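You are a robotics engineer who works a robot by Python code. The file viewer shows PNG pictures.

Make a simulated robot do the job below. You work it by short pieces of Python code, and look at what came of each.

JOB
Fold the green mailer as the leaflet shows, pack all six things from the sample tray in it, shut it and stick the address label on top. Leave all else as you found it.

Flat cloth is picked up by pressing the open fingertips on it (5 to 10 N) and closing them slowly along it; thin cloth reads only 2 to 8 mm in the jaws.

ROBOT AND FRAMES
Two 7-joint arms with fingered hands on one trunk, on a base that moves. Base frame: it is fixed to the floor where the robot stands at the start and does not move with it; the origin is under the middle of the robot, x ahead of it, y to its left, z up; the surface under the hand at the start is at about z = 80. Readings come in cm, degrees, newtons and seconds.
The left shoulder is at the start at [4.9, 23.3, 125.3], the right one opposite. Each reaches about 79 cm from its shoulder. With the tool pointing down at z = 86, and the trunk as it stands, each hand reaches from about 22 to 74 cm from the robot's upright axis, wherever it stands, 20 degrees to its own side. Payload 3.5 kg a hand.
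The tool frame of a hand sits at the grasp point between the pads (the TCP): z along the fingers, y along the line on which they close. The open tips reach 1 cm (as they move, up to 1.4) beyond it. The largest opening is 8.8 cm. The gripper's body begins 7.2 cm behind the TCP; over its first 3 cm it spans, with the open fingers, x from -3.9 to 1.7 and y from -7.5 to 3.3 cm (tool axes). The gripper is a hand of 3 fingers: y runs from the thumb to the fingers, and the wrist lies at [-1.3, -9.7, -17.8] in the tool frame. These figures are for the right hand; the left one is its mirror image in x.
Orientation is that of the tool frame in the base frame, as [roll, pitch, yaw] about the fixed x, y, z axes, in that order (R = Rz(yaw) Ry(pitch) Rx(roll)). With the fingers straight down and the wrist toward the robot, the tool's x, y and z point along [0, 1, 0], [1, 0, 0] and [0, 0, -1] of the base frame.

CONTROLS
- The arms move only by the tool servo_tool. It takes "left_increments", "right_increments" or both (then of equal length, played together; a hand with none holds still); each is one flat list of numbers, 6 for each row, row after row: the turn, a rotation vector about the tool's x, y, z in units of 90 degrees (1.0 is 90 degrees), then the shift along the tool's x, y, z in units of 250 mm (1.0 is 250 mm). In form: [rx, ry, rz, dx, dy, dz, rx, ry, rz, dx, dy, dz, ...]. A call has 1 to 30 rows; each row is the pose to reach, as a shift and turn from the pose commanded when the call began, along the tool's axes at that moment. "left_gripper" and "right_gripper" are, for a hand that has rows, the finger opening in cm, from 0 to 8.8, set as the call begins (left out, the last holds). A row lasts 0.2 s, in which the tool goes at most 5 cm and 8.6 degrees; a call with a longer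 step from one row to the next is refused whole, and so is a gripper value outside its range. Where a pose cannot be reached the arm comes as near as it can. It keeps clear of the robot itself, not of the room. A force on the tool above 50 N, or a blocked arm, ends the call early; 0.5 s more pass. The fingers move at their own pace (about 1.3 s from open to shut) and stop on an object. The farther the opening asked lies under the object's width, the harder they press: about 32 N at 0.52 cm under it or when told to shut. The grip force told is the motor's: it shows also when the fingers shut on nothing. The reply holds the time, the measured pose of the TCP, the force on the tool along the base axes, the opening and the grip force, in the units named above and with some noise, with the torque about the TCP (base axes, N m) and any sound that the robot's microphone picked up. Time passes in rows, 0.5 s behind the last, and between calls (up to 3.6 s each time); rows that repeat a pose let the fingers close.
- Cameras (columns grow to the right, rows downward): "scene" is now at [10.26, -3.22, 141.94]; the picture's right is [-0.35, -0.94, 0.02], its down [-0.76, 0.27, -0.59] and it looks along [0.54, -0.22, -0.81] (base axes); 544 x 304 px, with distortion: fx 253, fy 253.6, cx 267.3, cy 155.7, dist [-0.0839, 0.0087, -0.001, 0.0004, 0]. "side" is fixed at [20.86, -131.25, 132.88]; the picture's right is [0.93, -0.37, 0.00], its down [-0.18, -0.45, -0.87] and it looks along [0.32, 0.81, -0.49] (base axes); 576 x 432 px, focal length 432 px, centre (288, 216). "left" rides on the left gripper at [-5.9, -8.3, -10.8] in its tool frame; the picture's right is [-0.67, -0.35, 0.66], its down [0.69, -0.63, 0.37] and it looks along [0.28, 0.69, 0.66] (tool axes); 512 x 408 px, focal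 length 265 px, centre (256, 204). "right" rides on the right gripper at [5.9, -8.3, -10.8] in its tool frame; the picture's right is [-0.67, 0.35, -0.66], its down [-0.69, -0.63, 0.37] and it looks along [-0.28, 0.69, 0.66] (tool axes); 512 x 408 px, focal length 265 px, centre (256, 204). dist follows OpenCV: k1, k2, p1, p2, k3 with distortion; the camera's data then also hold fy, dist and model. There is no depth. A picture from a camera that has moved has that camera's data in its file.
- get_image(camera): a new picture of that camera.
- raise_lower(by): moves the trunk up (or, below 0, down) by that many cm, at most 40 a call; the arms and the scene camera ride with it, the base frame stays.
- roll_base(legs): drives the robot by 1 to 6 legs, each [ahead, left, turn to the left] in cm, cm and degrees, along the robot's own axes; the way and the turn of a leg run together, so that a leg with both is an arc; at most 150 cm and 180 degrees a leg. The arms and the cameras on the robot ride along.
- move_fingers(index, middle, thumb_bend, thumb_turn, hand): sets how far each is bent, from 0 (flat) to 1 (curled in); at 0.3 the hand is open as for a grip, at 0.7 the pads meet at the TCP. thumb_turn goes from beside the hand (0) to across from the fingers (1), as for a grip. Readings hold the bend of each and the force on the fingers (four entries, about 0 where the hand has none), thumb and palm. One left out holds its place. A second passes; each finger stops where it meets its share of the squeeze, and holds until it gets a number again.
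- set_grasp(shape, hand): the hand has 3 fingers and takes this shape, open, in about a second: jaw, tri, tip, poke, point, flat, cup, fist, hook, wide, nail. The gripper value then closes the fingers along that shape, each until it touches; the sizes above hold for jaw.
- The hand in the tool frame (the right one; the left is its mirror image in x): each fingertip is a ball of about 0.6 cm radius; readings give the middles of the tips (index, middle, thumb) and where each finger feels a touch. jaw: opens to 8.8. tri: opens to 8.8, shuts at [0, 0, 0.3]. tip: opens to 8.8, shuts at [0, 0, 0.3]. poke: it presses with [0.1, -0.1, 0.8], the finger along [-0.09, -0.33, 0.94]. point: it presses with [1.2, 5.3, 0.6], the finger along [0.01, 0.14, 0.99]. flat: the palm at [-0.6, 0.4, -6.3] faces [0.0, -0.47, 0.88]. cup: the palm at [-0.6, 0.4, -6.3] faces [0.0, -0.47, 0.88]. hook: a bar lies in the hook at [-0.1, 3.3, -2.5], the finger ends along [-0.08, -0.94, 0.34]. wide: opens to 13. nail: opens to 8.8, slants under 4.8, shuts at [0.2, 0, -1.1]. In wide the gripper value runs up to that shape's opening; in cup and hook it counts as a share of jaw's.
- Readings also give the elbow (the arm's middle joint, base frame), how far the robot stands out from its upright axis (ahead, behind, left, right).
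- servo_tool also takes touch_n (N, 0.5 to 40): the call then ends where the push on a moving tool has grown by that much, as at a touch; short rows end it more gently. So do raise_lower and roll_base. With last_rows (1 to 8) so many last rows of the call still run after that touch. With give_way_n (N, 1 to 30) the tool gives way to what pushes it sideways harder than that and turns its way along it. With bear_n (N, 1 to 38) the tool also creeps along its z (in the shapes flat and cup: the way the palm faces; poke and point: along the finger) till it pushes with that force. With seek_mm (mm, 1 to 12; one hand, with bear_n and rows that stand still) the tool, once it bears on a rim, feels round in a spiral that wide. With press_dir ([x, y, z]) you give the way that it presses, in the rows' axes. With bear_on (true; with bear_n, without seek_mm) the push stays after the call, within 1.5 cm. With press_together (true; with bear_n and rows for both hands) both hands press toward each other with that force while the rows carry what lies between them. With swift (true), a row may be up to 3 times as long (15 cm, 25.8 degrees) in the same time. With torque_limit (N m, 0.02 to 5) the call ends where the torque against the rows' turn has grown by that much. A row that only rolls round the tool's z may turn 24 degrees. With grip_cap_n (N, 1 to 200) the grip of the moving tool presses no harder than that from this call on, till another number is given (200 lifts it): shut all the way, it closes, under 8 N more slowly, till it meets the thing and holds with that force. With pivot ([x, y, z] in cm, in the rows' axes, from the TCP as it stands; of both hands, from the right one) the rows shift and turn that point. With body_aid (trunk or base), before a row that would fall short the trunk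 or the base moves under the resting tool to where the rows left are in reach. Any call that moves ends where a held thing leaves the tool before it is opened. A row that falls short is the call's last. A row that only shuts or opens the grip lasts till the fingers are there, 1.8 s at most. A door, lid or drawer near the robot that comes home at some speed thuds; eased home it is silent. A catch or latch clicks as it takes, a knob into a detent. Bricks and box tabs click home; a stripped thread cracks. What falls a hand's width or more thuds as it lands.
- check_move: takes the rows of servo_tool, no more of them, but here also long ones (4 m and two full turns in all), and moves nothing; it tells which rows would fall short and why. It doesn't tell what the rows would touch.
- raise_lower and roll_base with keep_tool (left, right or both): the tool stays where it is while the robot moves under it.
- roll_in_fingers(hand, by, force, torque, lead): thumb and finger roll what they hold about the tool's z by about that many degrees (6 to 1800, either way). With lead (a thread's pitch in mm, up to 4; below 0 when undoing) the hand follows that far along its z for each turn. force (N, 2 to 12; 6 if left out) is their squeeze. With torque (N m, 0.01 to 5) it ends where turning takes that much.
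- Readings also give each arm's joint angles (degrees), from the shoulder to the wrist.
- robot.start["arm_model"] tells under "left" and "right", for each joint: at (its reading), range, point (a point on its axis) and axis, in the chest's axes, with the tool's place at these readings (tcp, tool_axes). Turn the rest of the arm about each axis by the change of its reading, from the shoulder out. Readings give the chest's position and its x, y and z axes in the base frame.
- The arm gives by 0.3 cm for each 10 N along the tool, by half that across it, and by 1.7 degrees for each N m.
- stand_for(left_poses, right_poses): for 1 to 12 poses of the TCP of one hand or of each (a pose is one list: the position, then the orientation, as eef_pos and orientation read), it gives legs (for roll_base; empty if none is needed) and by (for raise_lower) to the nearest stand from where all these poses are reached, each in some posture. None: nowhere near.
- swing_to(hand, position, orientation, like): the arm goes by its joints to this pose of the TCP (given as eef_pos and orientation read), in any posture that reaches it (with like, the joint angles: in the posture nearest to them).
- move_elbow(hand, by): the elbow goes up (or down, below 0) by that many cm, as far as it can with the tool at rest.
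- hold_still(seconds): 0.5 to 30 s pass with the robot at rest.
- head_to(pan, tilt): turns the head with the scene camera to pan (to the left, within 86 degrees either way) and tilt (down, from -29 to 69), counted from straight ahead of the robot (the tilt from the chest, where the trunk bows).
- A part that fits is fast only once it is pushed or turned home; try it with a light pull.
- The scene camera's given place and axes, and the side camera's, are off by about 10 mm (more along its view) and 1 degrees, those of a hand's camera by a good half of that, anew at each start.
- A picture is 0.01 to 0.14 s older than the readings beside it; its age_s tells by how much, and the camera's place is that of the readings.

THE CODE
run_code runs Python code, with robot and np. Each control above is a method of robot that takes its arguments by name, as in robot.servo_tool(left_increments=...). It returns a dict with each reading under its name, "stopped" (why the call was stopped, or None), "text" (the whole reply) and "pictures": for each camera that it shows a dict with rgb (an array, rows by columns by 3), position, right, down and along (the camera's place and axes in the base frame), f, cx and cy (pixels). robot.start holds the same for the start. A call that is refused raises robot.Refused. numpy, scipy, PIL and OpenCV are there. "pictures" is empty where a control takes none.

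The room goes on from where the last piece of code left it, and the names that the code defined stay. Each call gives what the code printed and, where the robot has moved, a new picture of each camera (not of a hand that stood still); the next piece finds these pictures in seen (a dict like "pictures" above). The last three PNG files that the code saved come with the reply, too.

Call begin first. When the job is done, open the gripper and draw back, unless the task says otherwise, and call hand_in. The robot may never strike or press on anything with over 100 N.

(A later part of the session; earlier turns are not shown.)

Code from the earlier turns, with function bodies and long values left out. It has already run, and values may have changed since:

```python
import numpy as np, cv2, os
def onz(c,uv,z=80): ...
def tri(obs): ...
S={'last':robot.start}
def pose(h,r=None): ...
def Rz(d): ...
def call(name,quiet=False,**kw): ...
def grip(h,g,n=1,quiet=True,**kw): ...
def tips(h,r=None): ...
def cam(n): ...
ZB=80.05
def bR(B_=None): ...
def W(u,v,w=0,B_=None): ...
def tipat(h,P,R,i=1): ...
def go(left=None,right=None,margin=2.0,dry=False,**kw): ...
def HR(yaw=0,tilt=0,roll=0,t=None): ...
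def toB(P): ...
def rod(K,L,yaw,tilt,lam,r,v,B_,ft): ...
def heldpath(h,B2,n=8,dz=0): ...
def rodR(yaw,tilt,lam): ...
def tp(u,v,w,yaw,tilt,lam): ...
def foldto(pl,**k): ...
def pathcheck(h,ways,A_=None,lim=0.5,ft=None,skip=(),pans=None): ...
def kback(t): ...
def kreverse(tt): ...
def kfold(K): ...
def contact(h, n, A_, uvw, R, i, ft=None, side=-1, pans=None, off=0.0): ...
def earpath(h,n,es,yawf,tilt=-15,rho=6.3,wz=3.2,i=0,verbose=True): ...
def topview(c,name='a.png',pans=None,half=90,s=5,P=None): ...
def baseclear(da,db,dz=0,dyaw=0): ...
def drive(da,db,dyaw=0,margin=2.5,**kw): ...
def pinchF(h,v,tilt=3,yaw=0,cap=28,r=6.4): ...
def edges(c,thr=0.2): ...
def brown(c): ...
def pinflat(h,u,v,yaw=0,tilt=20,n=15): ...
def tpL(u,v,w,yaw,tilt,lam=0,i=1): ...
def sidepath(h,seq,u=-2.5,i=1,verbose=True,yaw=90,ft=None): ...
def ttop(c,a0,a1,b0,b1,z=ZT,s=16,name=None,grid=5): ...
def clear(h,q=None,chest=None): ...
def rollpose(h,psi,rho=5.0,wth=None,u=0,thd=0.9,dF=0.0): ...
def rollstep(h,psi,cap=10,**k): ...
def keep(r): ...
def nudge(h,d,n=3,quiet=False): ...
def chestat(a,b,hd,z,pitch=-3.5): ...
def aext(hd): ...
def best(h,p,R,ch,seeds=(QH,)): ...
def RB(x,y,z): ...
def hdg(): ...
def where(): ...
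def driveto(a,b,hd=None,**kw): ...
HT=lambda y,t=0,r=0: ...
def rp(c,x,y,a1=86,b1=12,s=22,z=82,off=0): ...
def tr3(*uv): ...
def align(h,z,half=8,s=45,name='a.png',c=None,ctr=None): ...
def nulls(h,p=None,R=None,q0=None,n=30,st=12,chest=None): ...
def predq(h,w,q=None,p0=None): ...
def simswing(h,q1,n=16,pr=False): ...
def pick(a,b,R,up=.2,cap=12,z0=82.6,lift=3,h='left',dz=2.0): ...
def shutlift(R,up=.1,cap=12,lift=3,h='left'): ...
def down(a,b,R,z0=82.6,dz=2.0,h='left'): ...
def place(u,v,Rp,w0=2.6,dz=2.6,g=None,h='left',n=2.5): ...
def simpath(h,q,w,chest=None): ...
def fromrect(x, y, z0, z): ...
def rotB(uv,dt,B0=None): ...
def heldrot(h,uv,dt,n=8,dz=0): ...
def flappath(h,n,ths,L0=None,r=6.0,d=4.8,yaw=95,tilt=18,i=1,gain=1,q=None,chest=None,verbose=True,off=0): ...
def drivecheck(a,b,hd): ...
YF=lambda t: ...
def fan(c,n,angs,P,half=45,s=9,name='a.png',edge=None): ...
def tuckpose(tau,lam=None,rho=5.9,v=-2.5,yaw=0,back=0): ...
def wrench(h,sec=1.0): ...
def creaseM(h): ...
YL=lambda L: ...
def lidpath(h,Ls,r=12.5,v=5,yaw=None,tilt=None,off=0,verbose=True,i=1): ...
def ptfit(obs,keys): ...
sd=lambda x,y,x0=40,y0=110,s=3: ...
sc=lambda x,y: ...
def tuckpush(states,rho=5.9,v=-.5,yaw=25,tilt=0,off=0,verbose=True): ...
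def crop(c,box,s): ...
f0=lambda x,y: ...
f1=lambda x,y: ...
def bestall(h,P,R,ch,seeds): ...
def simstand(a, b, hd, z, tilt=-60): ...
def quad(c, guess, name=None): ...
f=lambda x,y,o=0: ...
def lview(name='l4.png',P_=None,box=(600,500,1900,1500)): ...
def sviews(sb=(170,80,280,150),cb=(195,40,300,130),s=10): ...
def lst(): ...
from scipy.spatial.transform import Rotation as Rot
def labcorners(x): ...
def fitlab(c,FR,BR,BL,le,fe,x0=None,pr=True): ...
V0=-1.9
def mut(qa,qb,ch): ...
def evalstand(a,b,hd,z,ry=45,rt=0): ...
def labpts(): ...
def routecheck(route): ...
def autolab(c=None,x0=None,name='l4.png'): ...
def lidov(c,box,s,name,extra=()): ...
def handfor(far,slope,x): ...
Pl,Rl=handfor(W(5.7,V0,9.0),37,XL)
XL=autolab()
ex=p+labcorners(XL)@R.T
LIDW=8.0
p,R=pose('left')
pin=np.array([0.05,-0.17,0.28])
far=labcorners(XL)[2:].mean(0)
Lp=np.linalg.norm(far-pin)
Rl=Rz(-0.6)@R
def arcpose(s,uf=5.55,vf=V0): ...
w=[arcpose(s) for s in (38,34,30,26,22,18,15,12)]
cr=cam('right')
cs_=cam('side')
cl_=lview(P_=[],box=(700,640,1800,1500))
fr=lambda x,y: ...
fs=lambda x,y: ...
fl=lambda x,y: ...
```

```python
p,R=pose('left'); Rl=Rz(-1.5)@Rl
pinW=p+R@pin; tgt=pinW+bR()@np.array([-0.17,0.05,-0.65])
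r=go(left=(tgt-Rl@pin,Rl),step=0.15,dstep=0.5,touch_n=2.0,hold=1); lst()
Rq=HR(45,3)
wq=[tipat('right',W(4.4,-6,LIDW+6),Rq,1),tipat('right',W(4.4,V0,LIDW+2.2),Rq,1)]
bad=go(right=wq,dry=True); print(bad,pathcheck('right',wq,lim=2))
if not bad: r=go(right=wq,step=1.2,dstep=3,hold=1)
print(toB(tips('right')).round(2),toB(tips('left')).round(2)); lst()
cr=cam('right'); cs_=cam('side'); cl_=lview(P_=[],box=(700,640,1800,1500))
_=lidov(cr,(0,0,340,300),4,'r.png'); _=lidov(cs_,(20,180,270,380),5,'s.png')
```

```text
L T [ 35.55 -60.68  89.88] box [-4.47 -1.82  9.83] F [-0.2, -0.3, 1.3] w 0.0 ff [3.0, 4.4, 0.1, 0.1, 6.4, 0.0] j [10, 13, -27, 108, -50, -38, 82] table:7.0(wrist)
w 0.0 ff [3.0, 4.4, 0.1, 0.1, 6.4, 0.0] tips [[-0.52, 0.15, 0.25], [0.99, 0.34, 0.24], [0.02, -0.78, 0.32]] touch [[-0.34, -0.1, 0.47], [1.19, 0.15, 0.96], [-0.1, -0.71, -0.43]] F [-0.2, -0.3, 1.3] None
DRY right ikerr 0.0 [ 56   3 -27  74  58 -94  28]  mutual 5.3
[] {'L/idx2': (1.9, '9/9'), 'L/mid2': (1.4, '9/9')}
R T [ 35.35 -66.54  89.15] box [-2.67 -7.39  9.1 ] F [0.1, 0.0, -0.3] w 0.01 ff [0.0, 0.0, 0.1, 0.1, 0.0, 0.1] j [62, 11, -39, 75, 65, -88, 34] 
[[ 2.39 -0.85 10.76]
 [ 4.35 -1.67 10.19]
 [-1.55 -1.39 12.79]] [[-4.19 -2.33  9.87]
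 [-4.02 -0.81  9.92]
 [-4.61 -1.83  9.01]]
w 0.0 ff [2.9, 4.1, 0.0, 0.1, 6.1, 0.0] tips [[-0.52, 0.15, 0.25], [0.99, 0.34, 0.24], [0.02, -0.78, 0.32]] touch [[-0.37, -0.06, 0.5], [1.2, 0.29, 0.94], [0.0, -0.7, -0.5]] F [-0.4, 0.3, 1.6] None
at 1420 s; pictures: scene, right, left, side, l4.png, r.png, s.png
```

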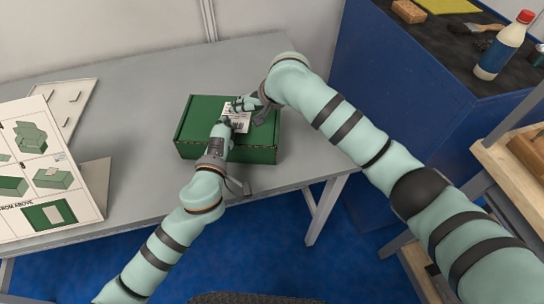

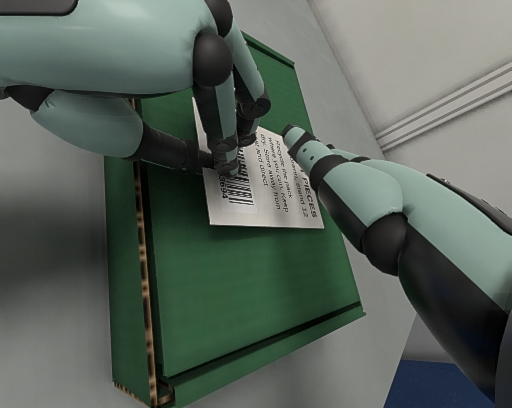

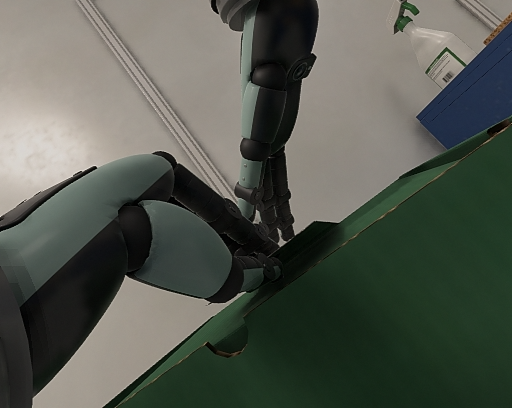

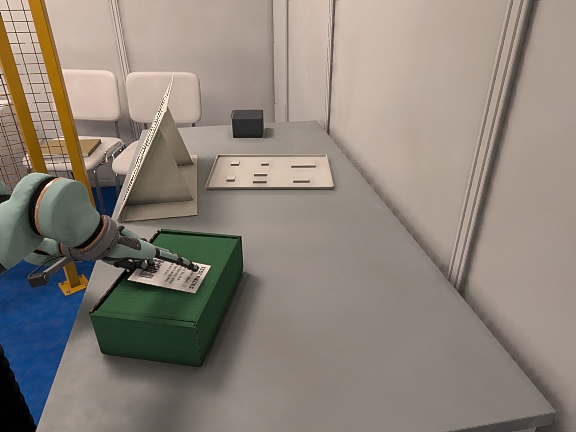

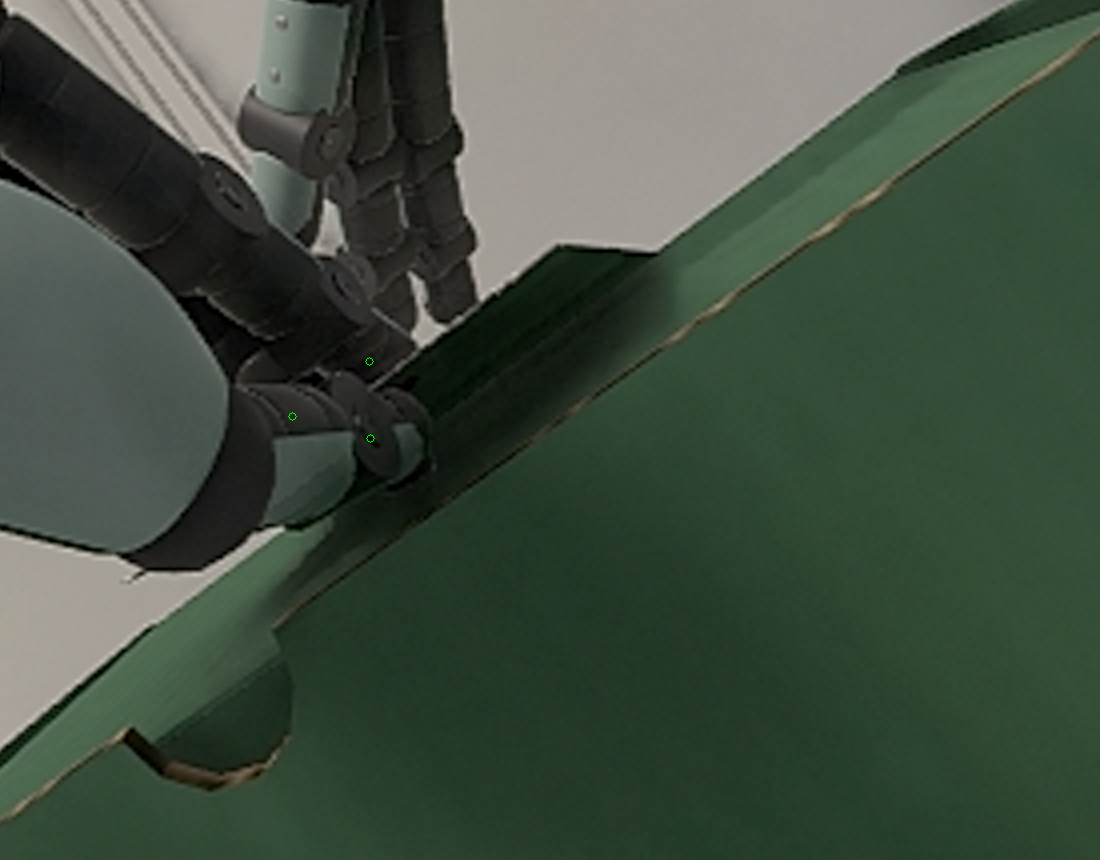

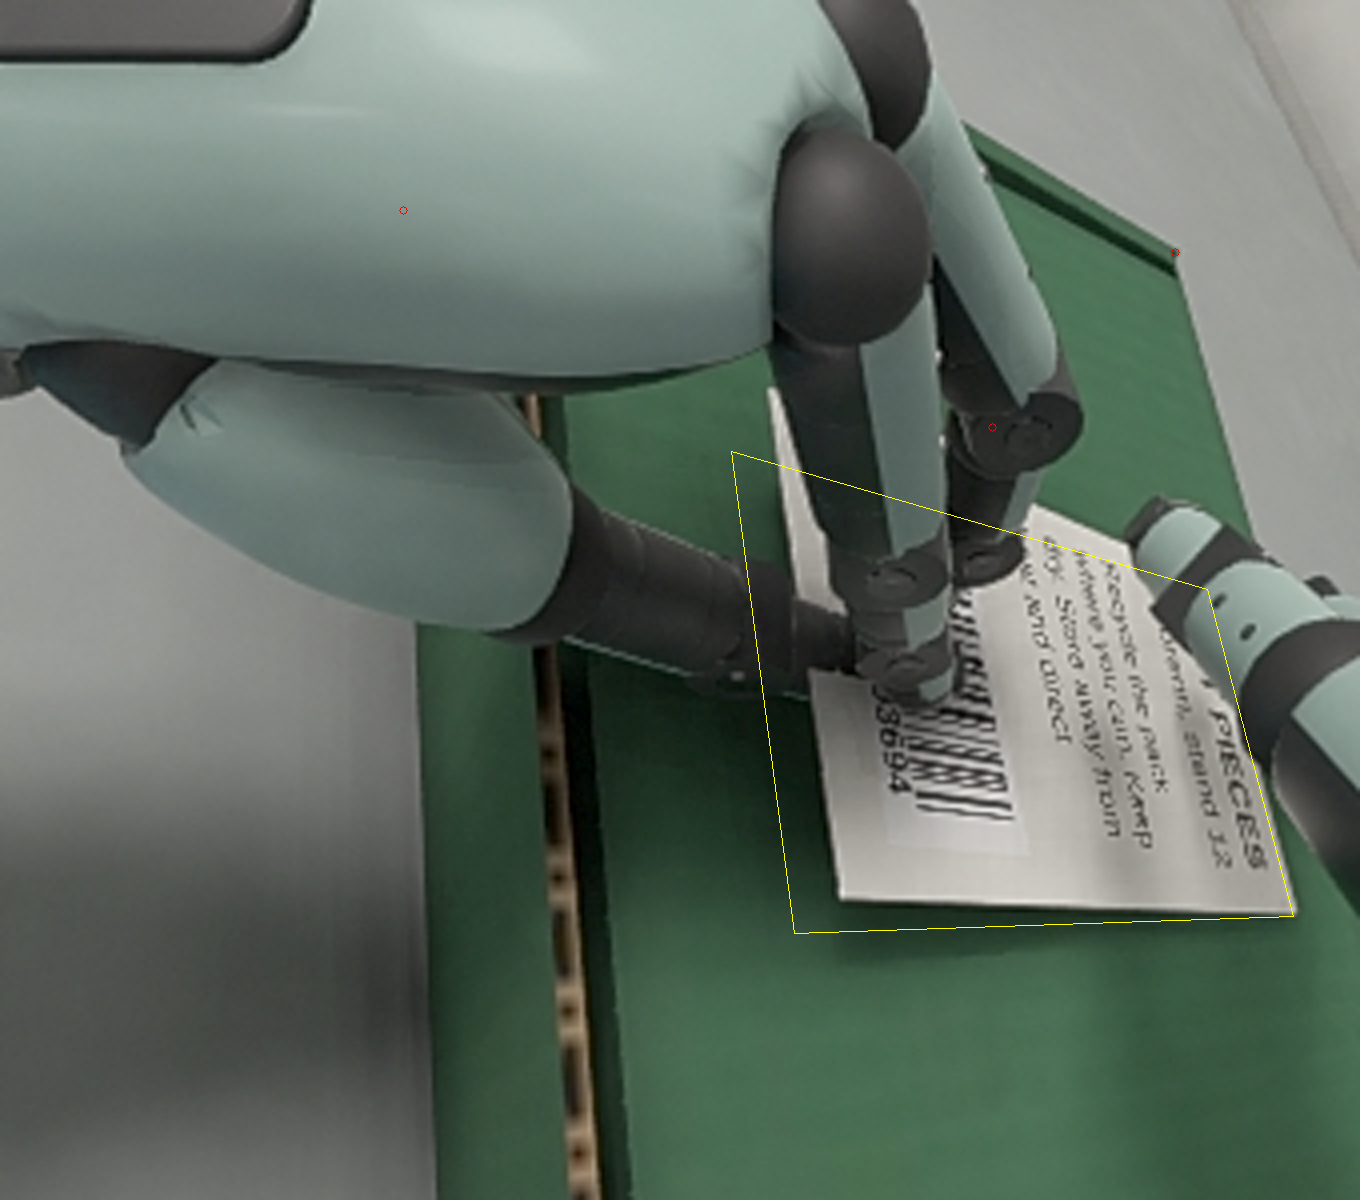

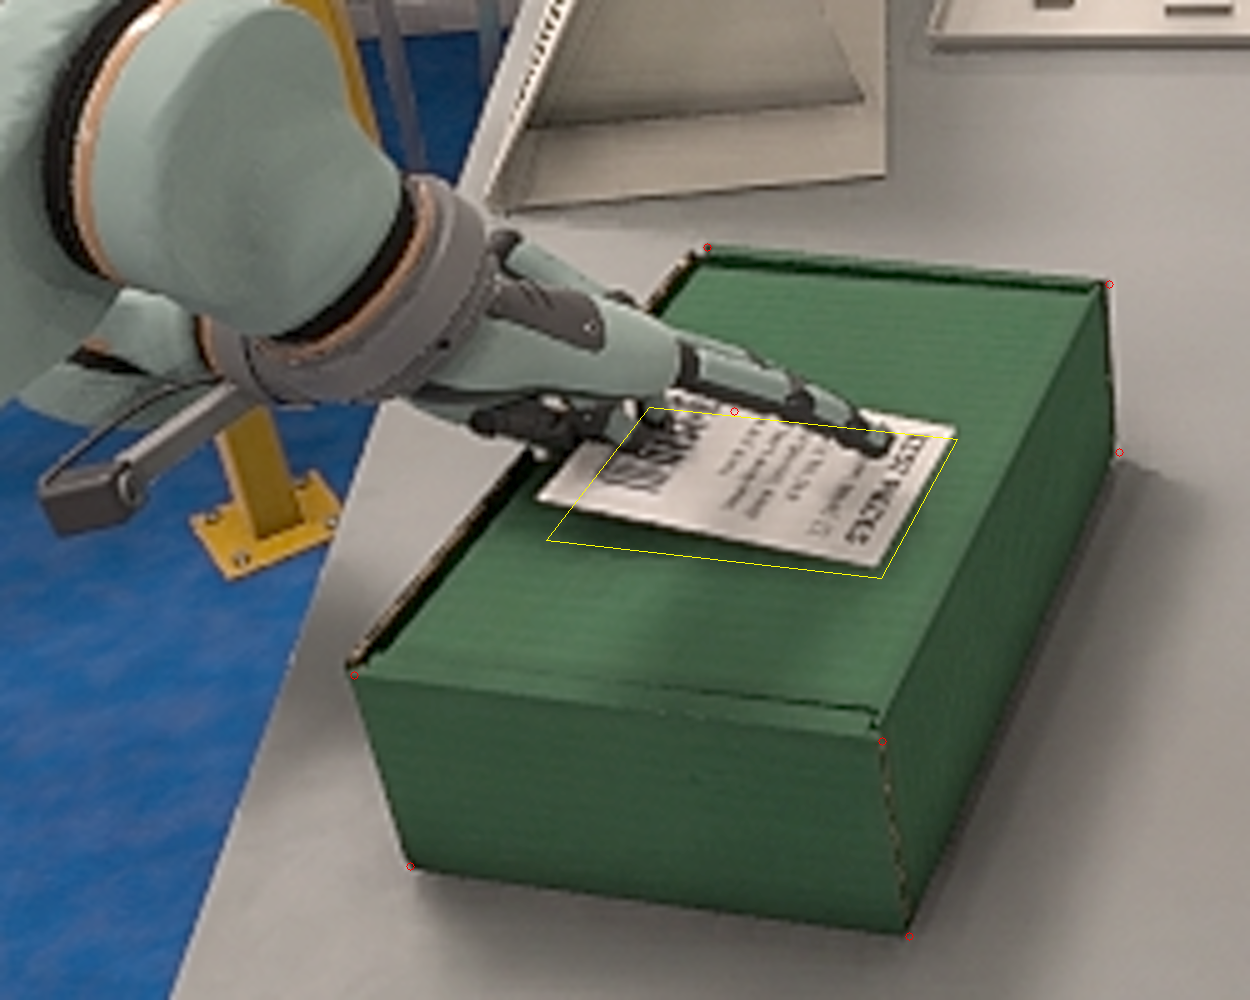

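```python
bd=S['last']['left_bend']; print(bd)
r=call('move_fingers',quiet=True,hand='left',index=0.645,middle=0.645,thumb_bend=min(bd[2],0.68)); lst(); print(r['left_bend'],toB(tips('left')).round(2))
def rst():
    r=S['last']; print('R mid',toB(tips('right'))[1].round(2),'ff',r['right_finger forces'],'F',r.get('right_mean force',r['right_contact_force']),'touch',r.get('right_touch'),r['stopped'])
cr=cam('right'); cs_=cam('side'); cl_=lview(P_=[],box=(700,640,1800,1500))
_=lidov(cr,(0,0,340,300),4,'r.png'); _=lidov(cs_,(20,180,270,380),5,'s.png')
```

```text
[0.7, 0.7, 0.69, 1.0]
w 0.0 ff [0.4, 0.0, 0.1, 0.1, 0.2, 0.0] tips [[-0.48, 0.48, 0.41], [0.89, 0.92, 0.25], [-0.06, -0.96, 0.3]] touch [[-0.39, 0.07, 0.68], None, [-0.07, -0.59, -0.39]] F [0.14, 0.17, 0.42] None
[0.67, 0.67, 0.68, 1.0] [[-3.86 -2.28 10.02]
 [-3.68 -0.89 10.36]
 [-4.73 -1.91  8.84]]
at 1421 s; pictures: scene, side, l4.png, r.png, s.png
```

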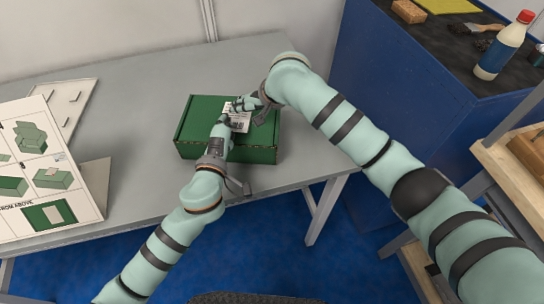

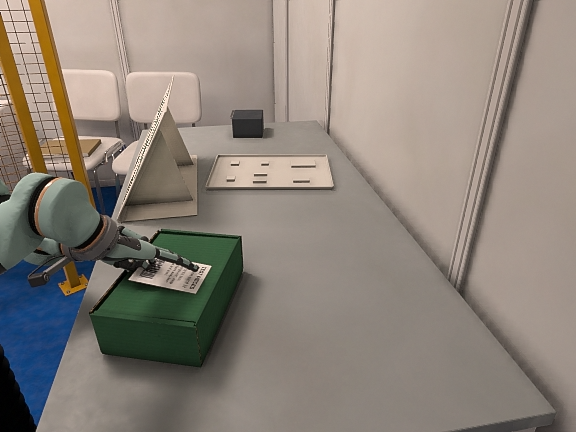

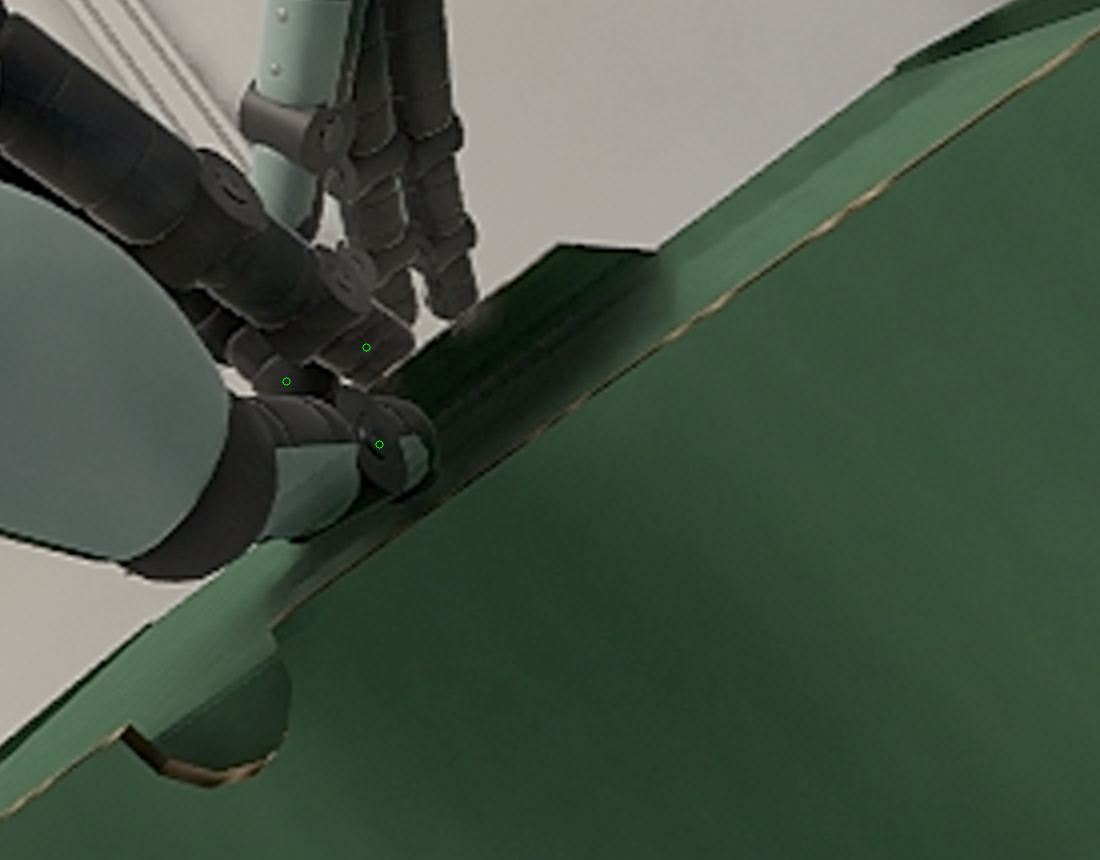

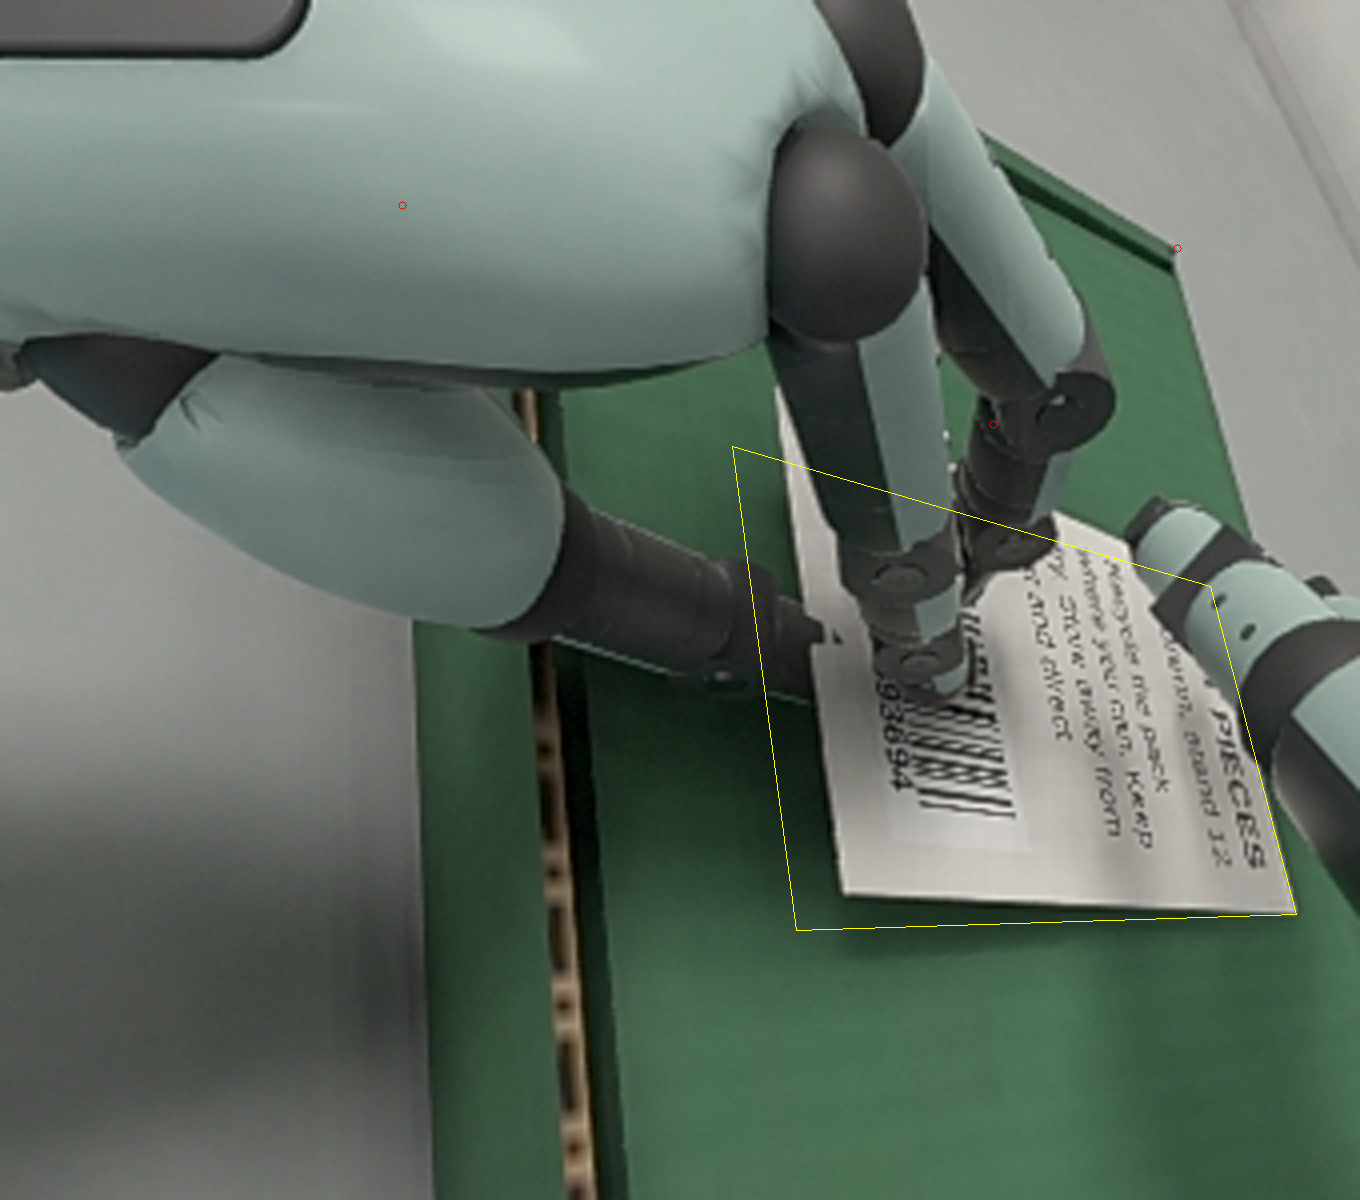

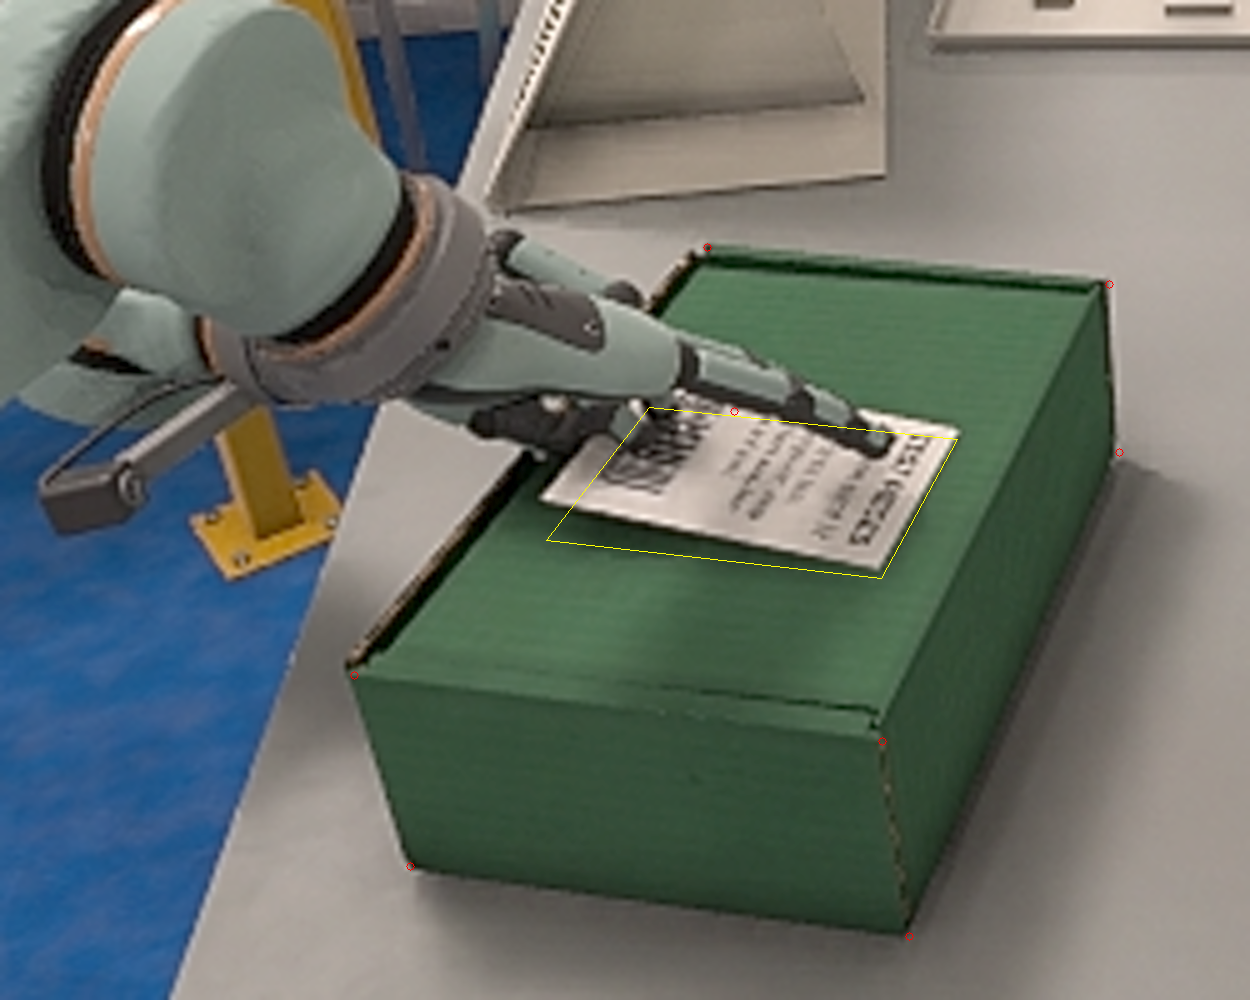

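```python
r=call('move_fingers',quiet=True,hand='left',index=0.60,middle=0.615); lst(); print(r['left_bend'],toB(tips('left')).round(2))
for wz in (9.4,9.15,9.0,8.9,8.8,8.7,8.6,8.5):
    r=go(right=tipat('right',W(4.45,V0,wz),Rq,1),step=0.25,hold=1,quiet=True); rst()
    if r['right_finger forces'][1]>0.45 or r['stopped']: break
lst(); print(toB(tips('right')).round(2))
cr=cam('right'); cs_=cam('side')
_=lidov(cr,(0,0,380,300),4,'r.png'); _=lidov(cs_,(20,180,270,380),5,'s.png')
```

```text
w 0.0 ff [0.4, 0.0, 0.1, 0.0, 0.4, 0.0] tips [[-0.48, 0.48, 0.41], [0.92, 1.39, 0.31], [0.05, -0.93, 0.29]] touch [[-0.43, -0.01, 0.63], None, [-0.07, -0.79, -0.77]] F [0.25, 0.07, -0.12] None
[0.66, 0.63, 0.69, 1.0] [[-3.86 -2.29 10.02]
 [-3.37 -0.85 10.72]
 [-4.71 -1.81  8.86]]
R mid [ 4.55 -1.98  9.4 ] ff [0.0, 0.1, 0.0, 0.1, 0.1, 0.0] F [-0.5, 0.2, -0.3] touch None None
R mid [ 4.36 -1.91  9.22] ff [0.1, 0.1, 0.0, 0.0, 0.2, 0.0] F [-0.6, -0.1, -0.6] touch None None
R mid [ 4.45 -1.95  9.02] ff [0.1, 0.5, 0.1, 0.1, 0.1, 0.1] F [-0.3, 0.3, 0.0] touch [None, [-0.77, 8.88, -1.06], None] None
w 0.0 ff [0.4, 0.0, 0.0, 0.1, 0.4, 0.0] tips [[-0.48, 0.48, 0.41], [0.92, 1.39, 0.31], [0.05, -0.93, 0.29]] touch [[-0.46, 0.0, 0.77], None, [-0.05, -0.7, -0.79]] F [0.5, 0.4, 0.9] None
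[[ 2.52 -1.11  9.48]
 [ 4.45 -1.95  9.02]
 [-1.44 -1.66 11.47]]
at 1424 s; pictures: scene, right, side, r.png, s.png
```

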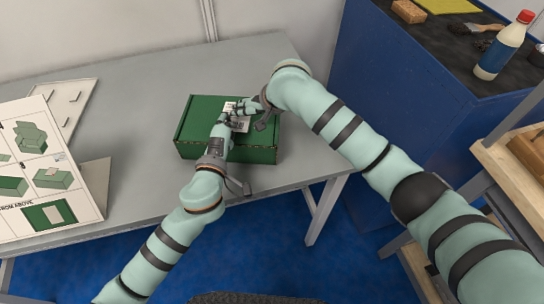

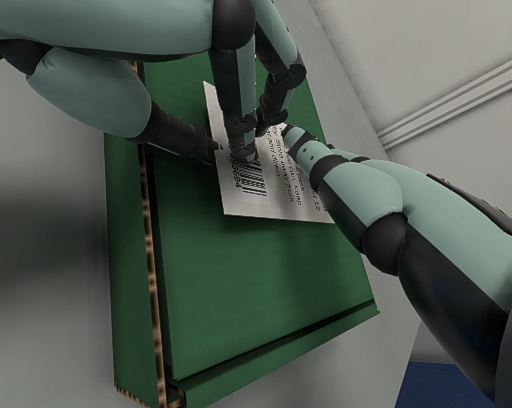

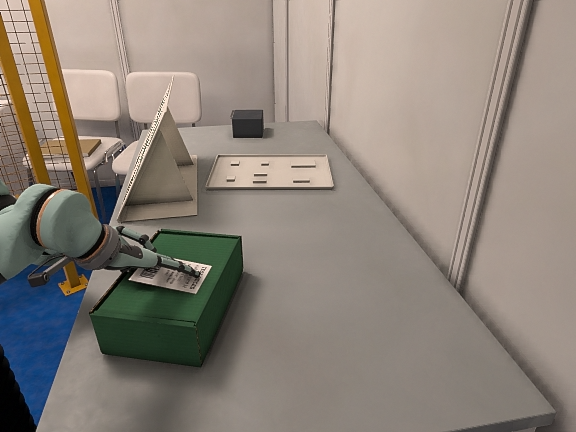

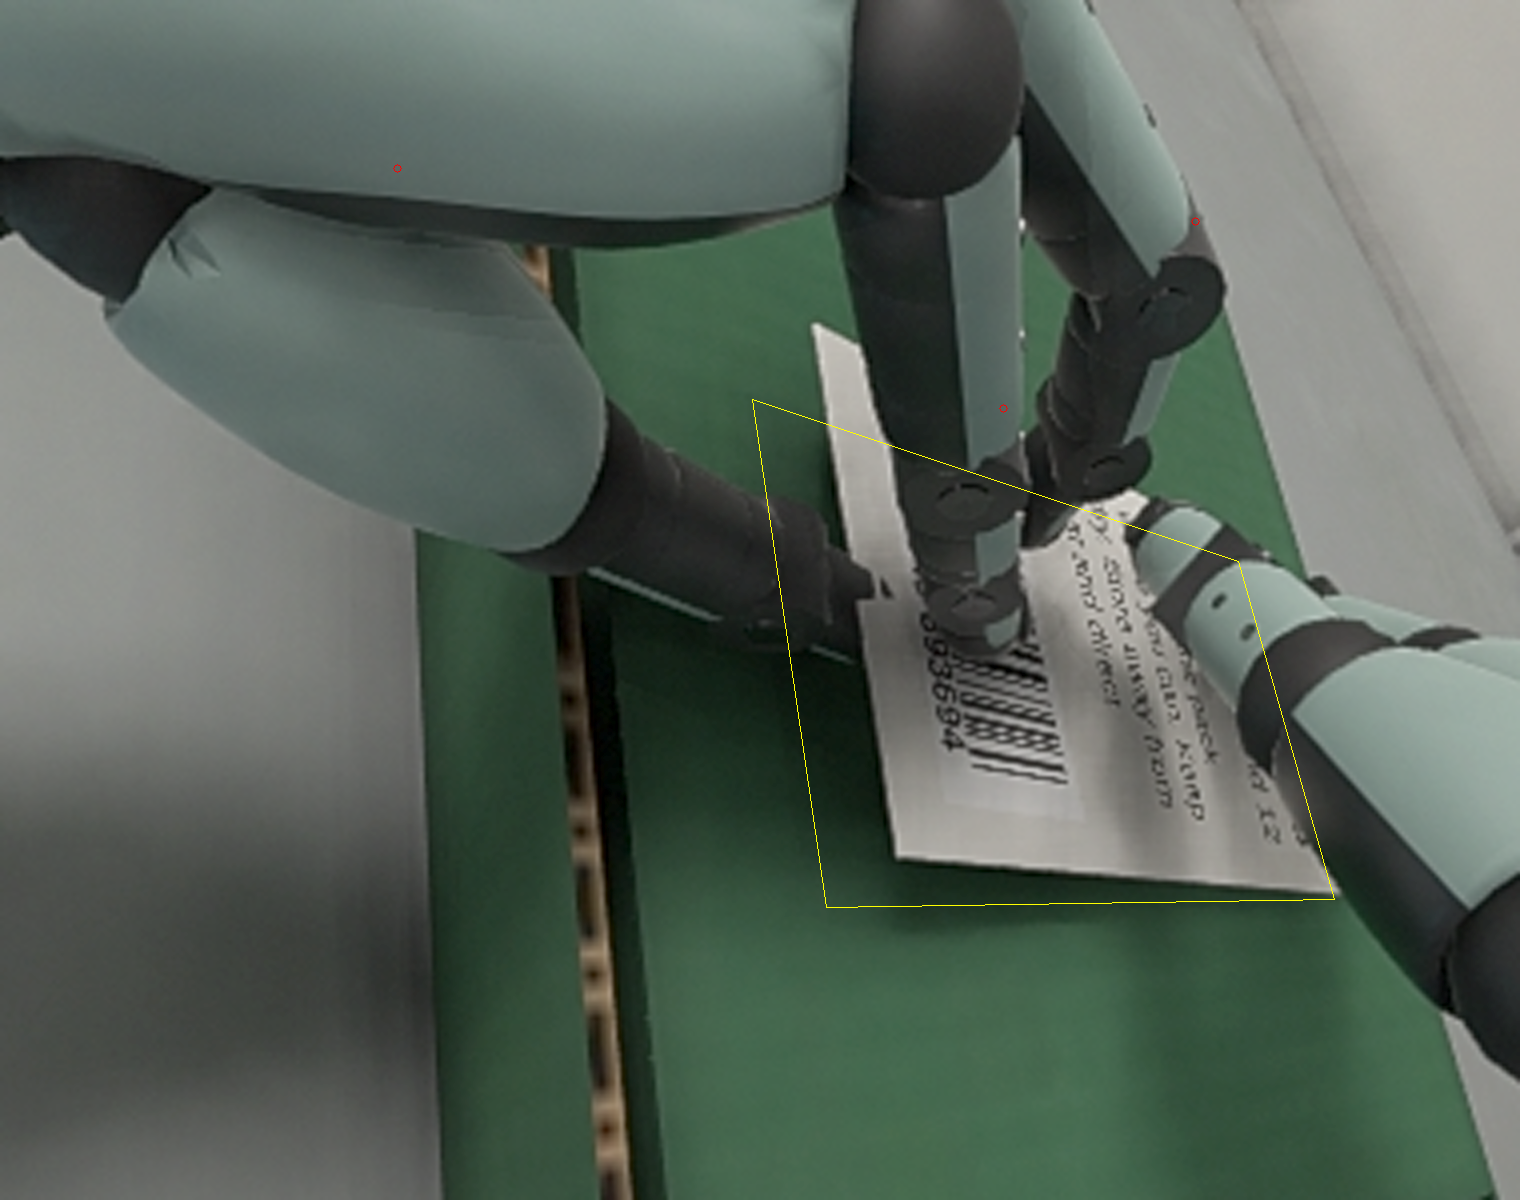

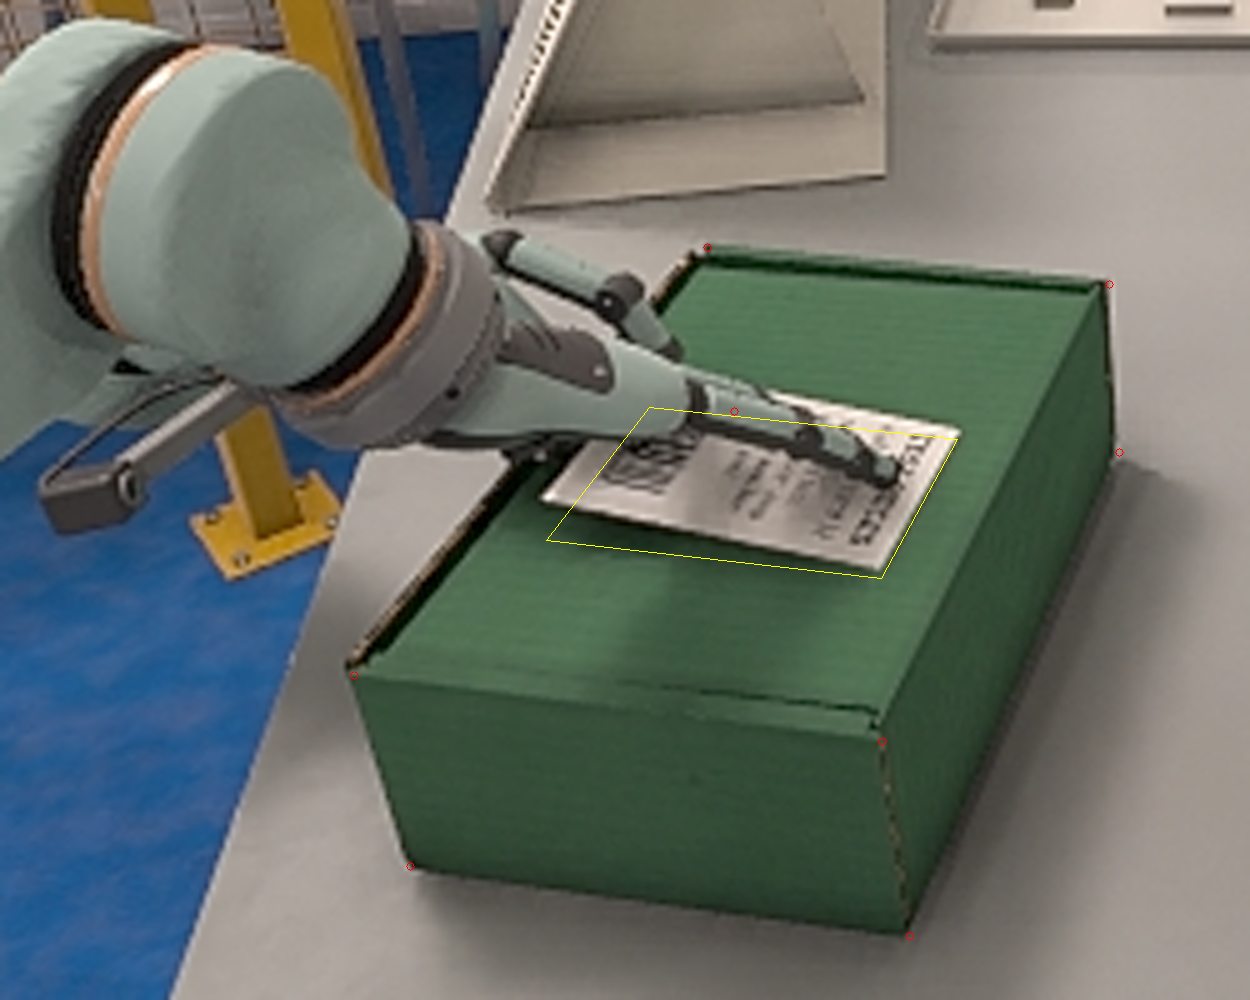

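```python
r=call('move_fingers',quiet=True,hand='left',index=0.57); lst(); print(r['left_bend'],toB(tips('left')).round(2)); rst()
print(r['text'][:300])
if r['left_finger forces'][0]>0.25:
    r=call('hold_still',quiet=True,seconds=1); lst(); print(r['left_bend'])
cr=cam('right'); _=lidov(cr,(0,0,380,300),4,'r.png')
```

```text
w 0.0 ff [0.4, 0.0, 0.0, 0.0, 0.4, 0.0] tips [[-0.48, 0.48, 0.41], [0.86, 1.6, 0.27], [0.05, -0.93, 0.29]] touch [[-0.34, 0.02, 0.72], None, [-0.08, -0.59, -0.31]] F [-0.15, 0.08, 0.04] None
[0.67, 0.61, 0.67, 1.0] [[-3.86 -2.28 10.01]
 [-3.3  -0.89 10.91]
 [-4.71 -1.8   8.85]]
R mid [ 4.42 -1.89  8.86] ff [0.0, 0.5, 0.0, 0.1, 0.0, 0.0] F [0.24, -0.01, 0.63] touch [None, [-0.96, 8.97, -1.12], None] None
time_s: 1425.2
left_eef_pos: [22.2, -66.74, 89.84]
left_orientation: [123.2, 4.6, 55.1]
left_contact_force: [-0.1, -0.2, -0.6]
left_mean force: [-0.15, 0.08, 0.04]
left_moment: [-0.01, 0.01, -0.03]
left_grip_width: 0.0
left_finger_force: 0.3
left_shape: fingers
left_bend: [0.67, 0.61, 0.67, 1.0]
lef
w 0.0 ff [0.3, 0.0, 0.0, 0.1, 0.3, 0.0] tips [[-0.39, 0.44, 0.39], [0.86, 1.6, 0.27], [-0.05, -0.99, 0.32]] touch [None, None, [0.01, -0.79, -0.65]] F [0.24, 0.07, -0.04] None
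[0.67, 0.61, 0.68, 1.0]
at 1426 s; pictures: scene, side, r.png
```

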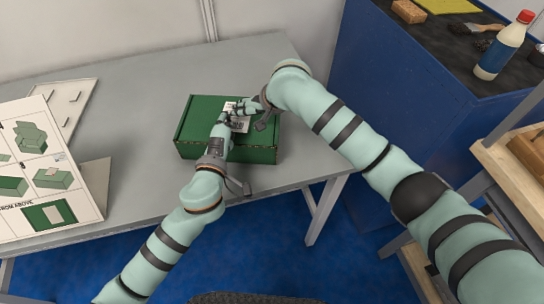

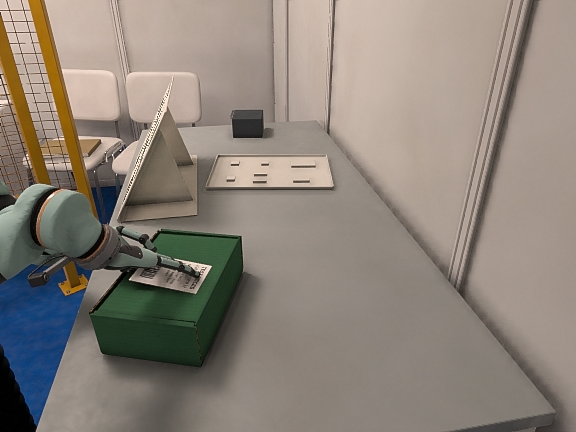

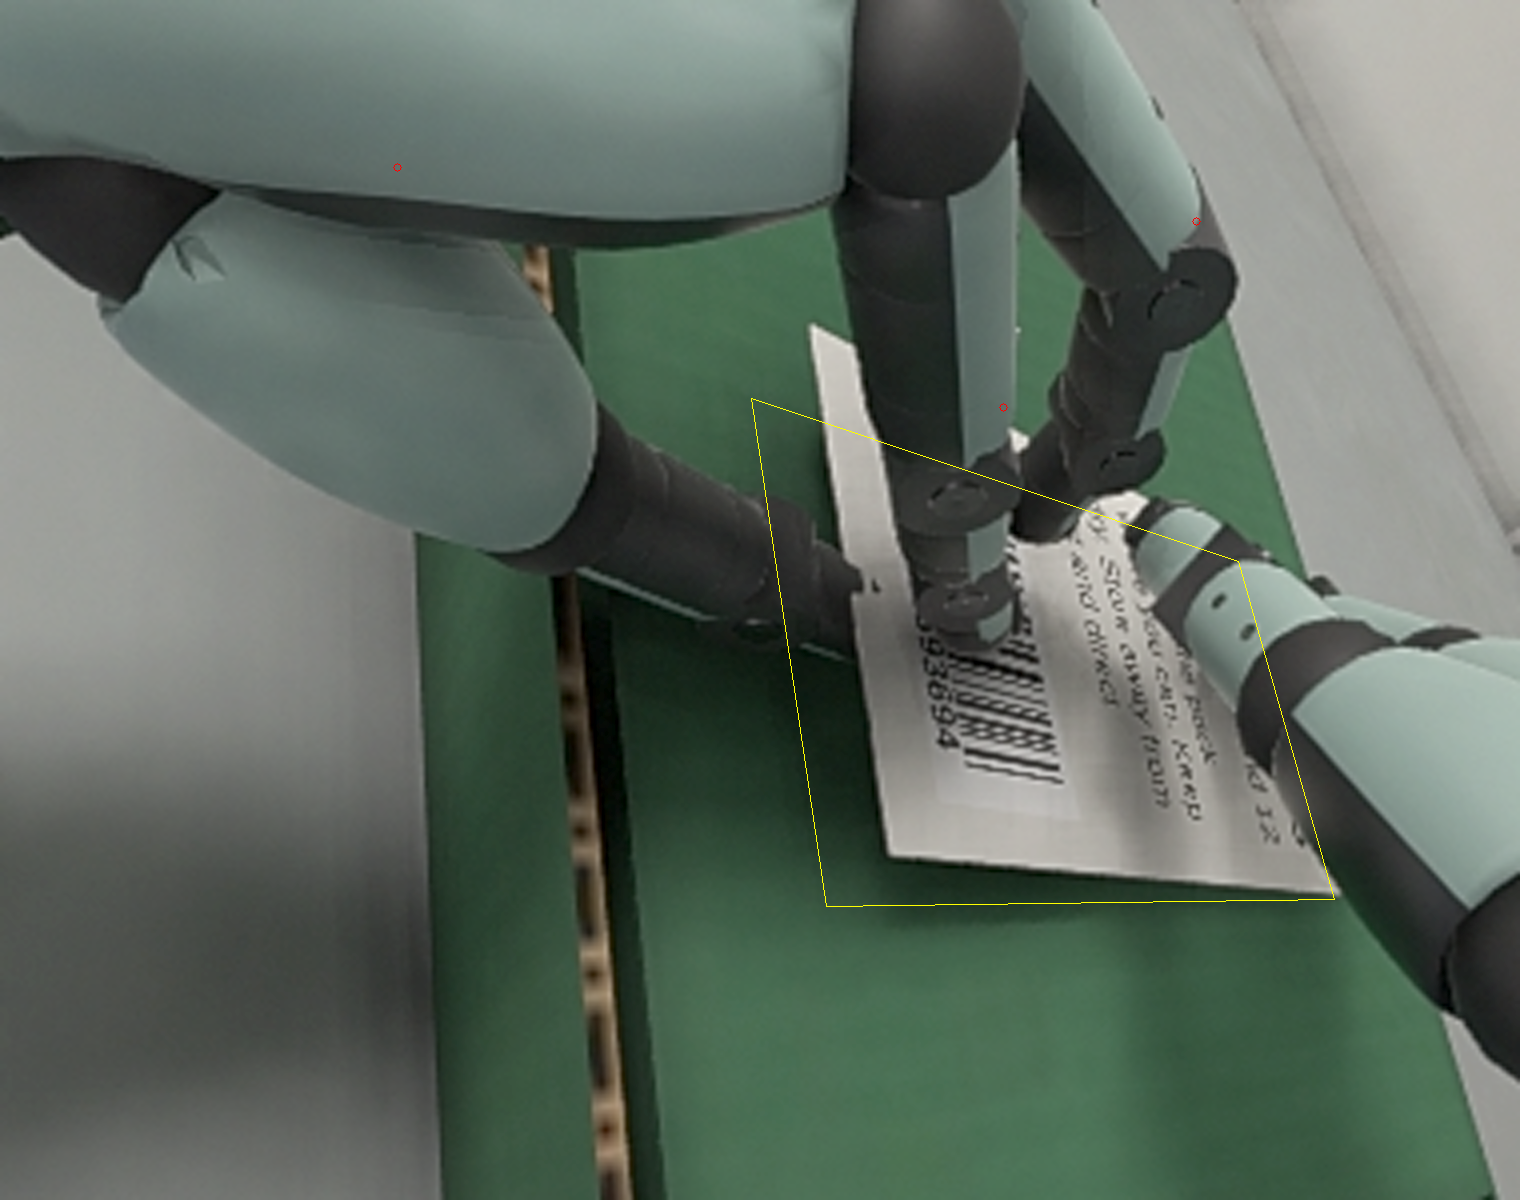

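```python
r=keep(robot.servo_tool(left_increments=[0.]*6,grip_cap_n=200)); lst(); print(r['left_bend'],r['left_shape'])
r=call('move_fingers',quiet=True,hand='left',index=0.58); lst(); print(r['left_bend'],toB(tips('left')).round(2)); rst()
cr=cam('right'); _=lidov(cr,(0,0,380,300),4,'r.png')
```

```text
[note] ['stopped in row 1 (left hand): the held thing left the tool; the commanded pose is now the measured one']
w 1.31 ff [0.0, 0.1, 0.0, 0.0, 0.1, 0.0] tips [[-0.49, 1.8, 0.61], [0.86, 1.6, 0.27], [-0.02, -0.88, 0.22]] touch None F [-0.48, -0.35, 0.25] stopped in row 1 (left hand): the held thing left the tool; the commanded pose is now the measured one
[0.56, 0.61, 0.67, 1.0] fingers
w 1.46 ff [0.0, 0.0, 0.1, 0.0, 0.1, 0.0] tips [[-0.51, 2.04, 0.31], [0.86, 1.6, 0.27], [-0.02, -0.88, 0.22]] touch None F [0.15, 0.14, -0.34] None
[0.57, 0.61, 0.67, 1.0] [[-3.08 -2.25 11.36]
 [-3.29 -0.9  10.91]
 [-4.74 -1.87  8.94]]
R mid [ 4.43 -1.91  8.86] ff [0.0, 0.6, 0.0, 0.0, 0.0, 0.0] F [0.12, -0.19, 0.97] touch [None, [-0.73, 8.86, -1.1], None] None
at 1428 s; pictures: scene, left, side, r.png
```

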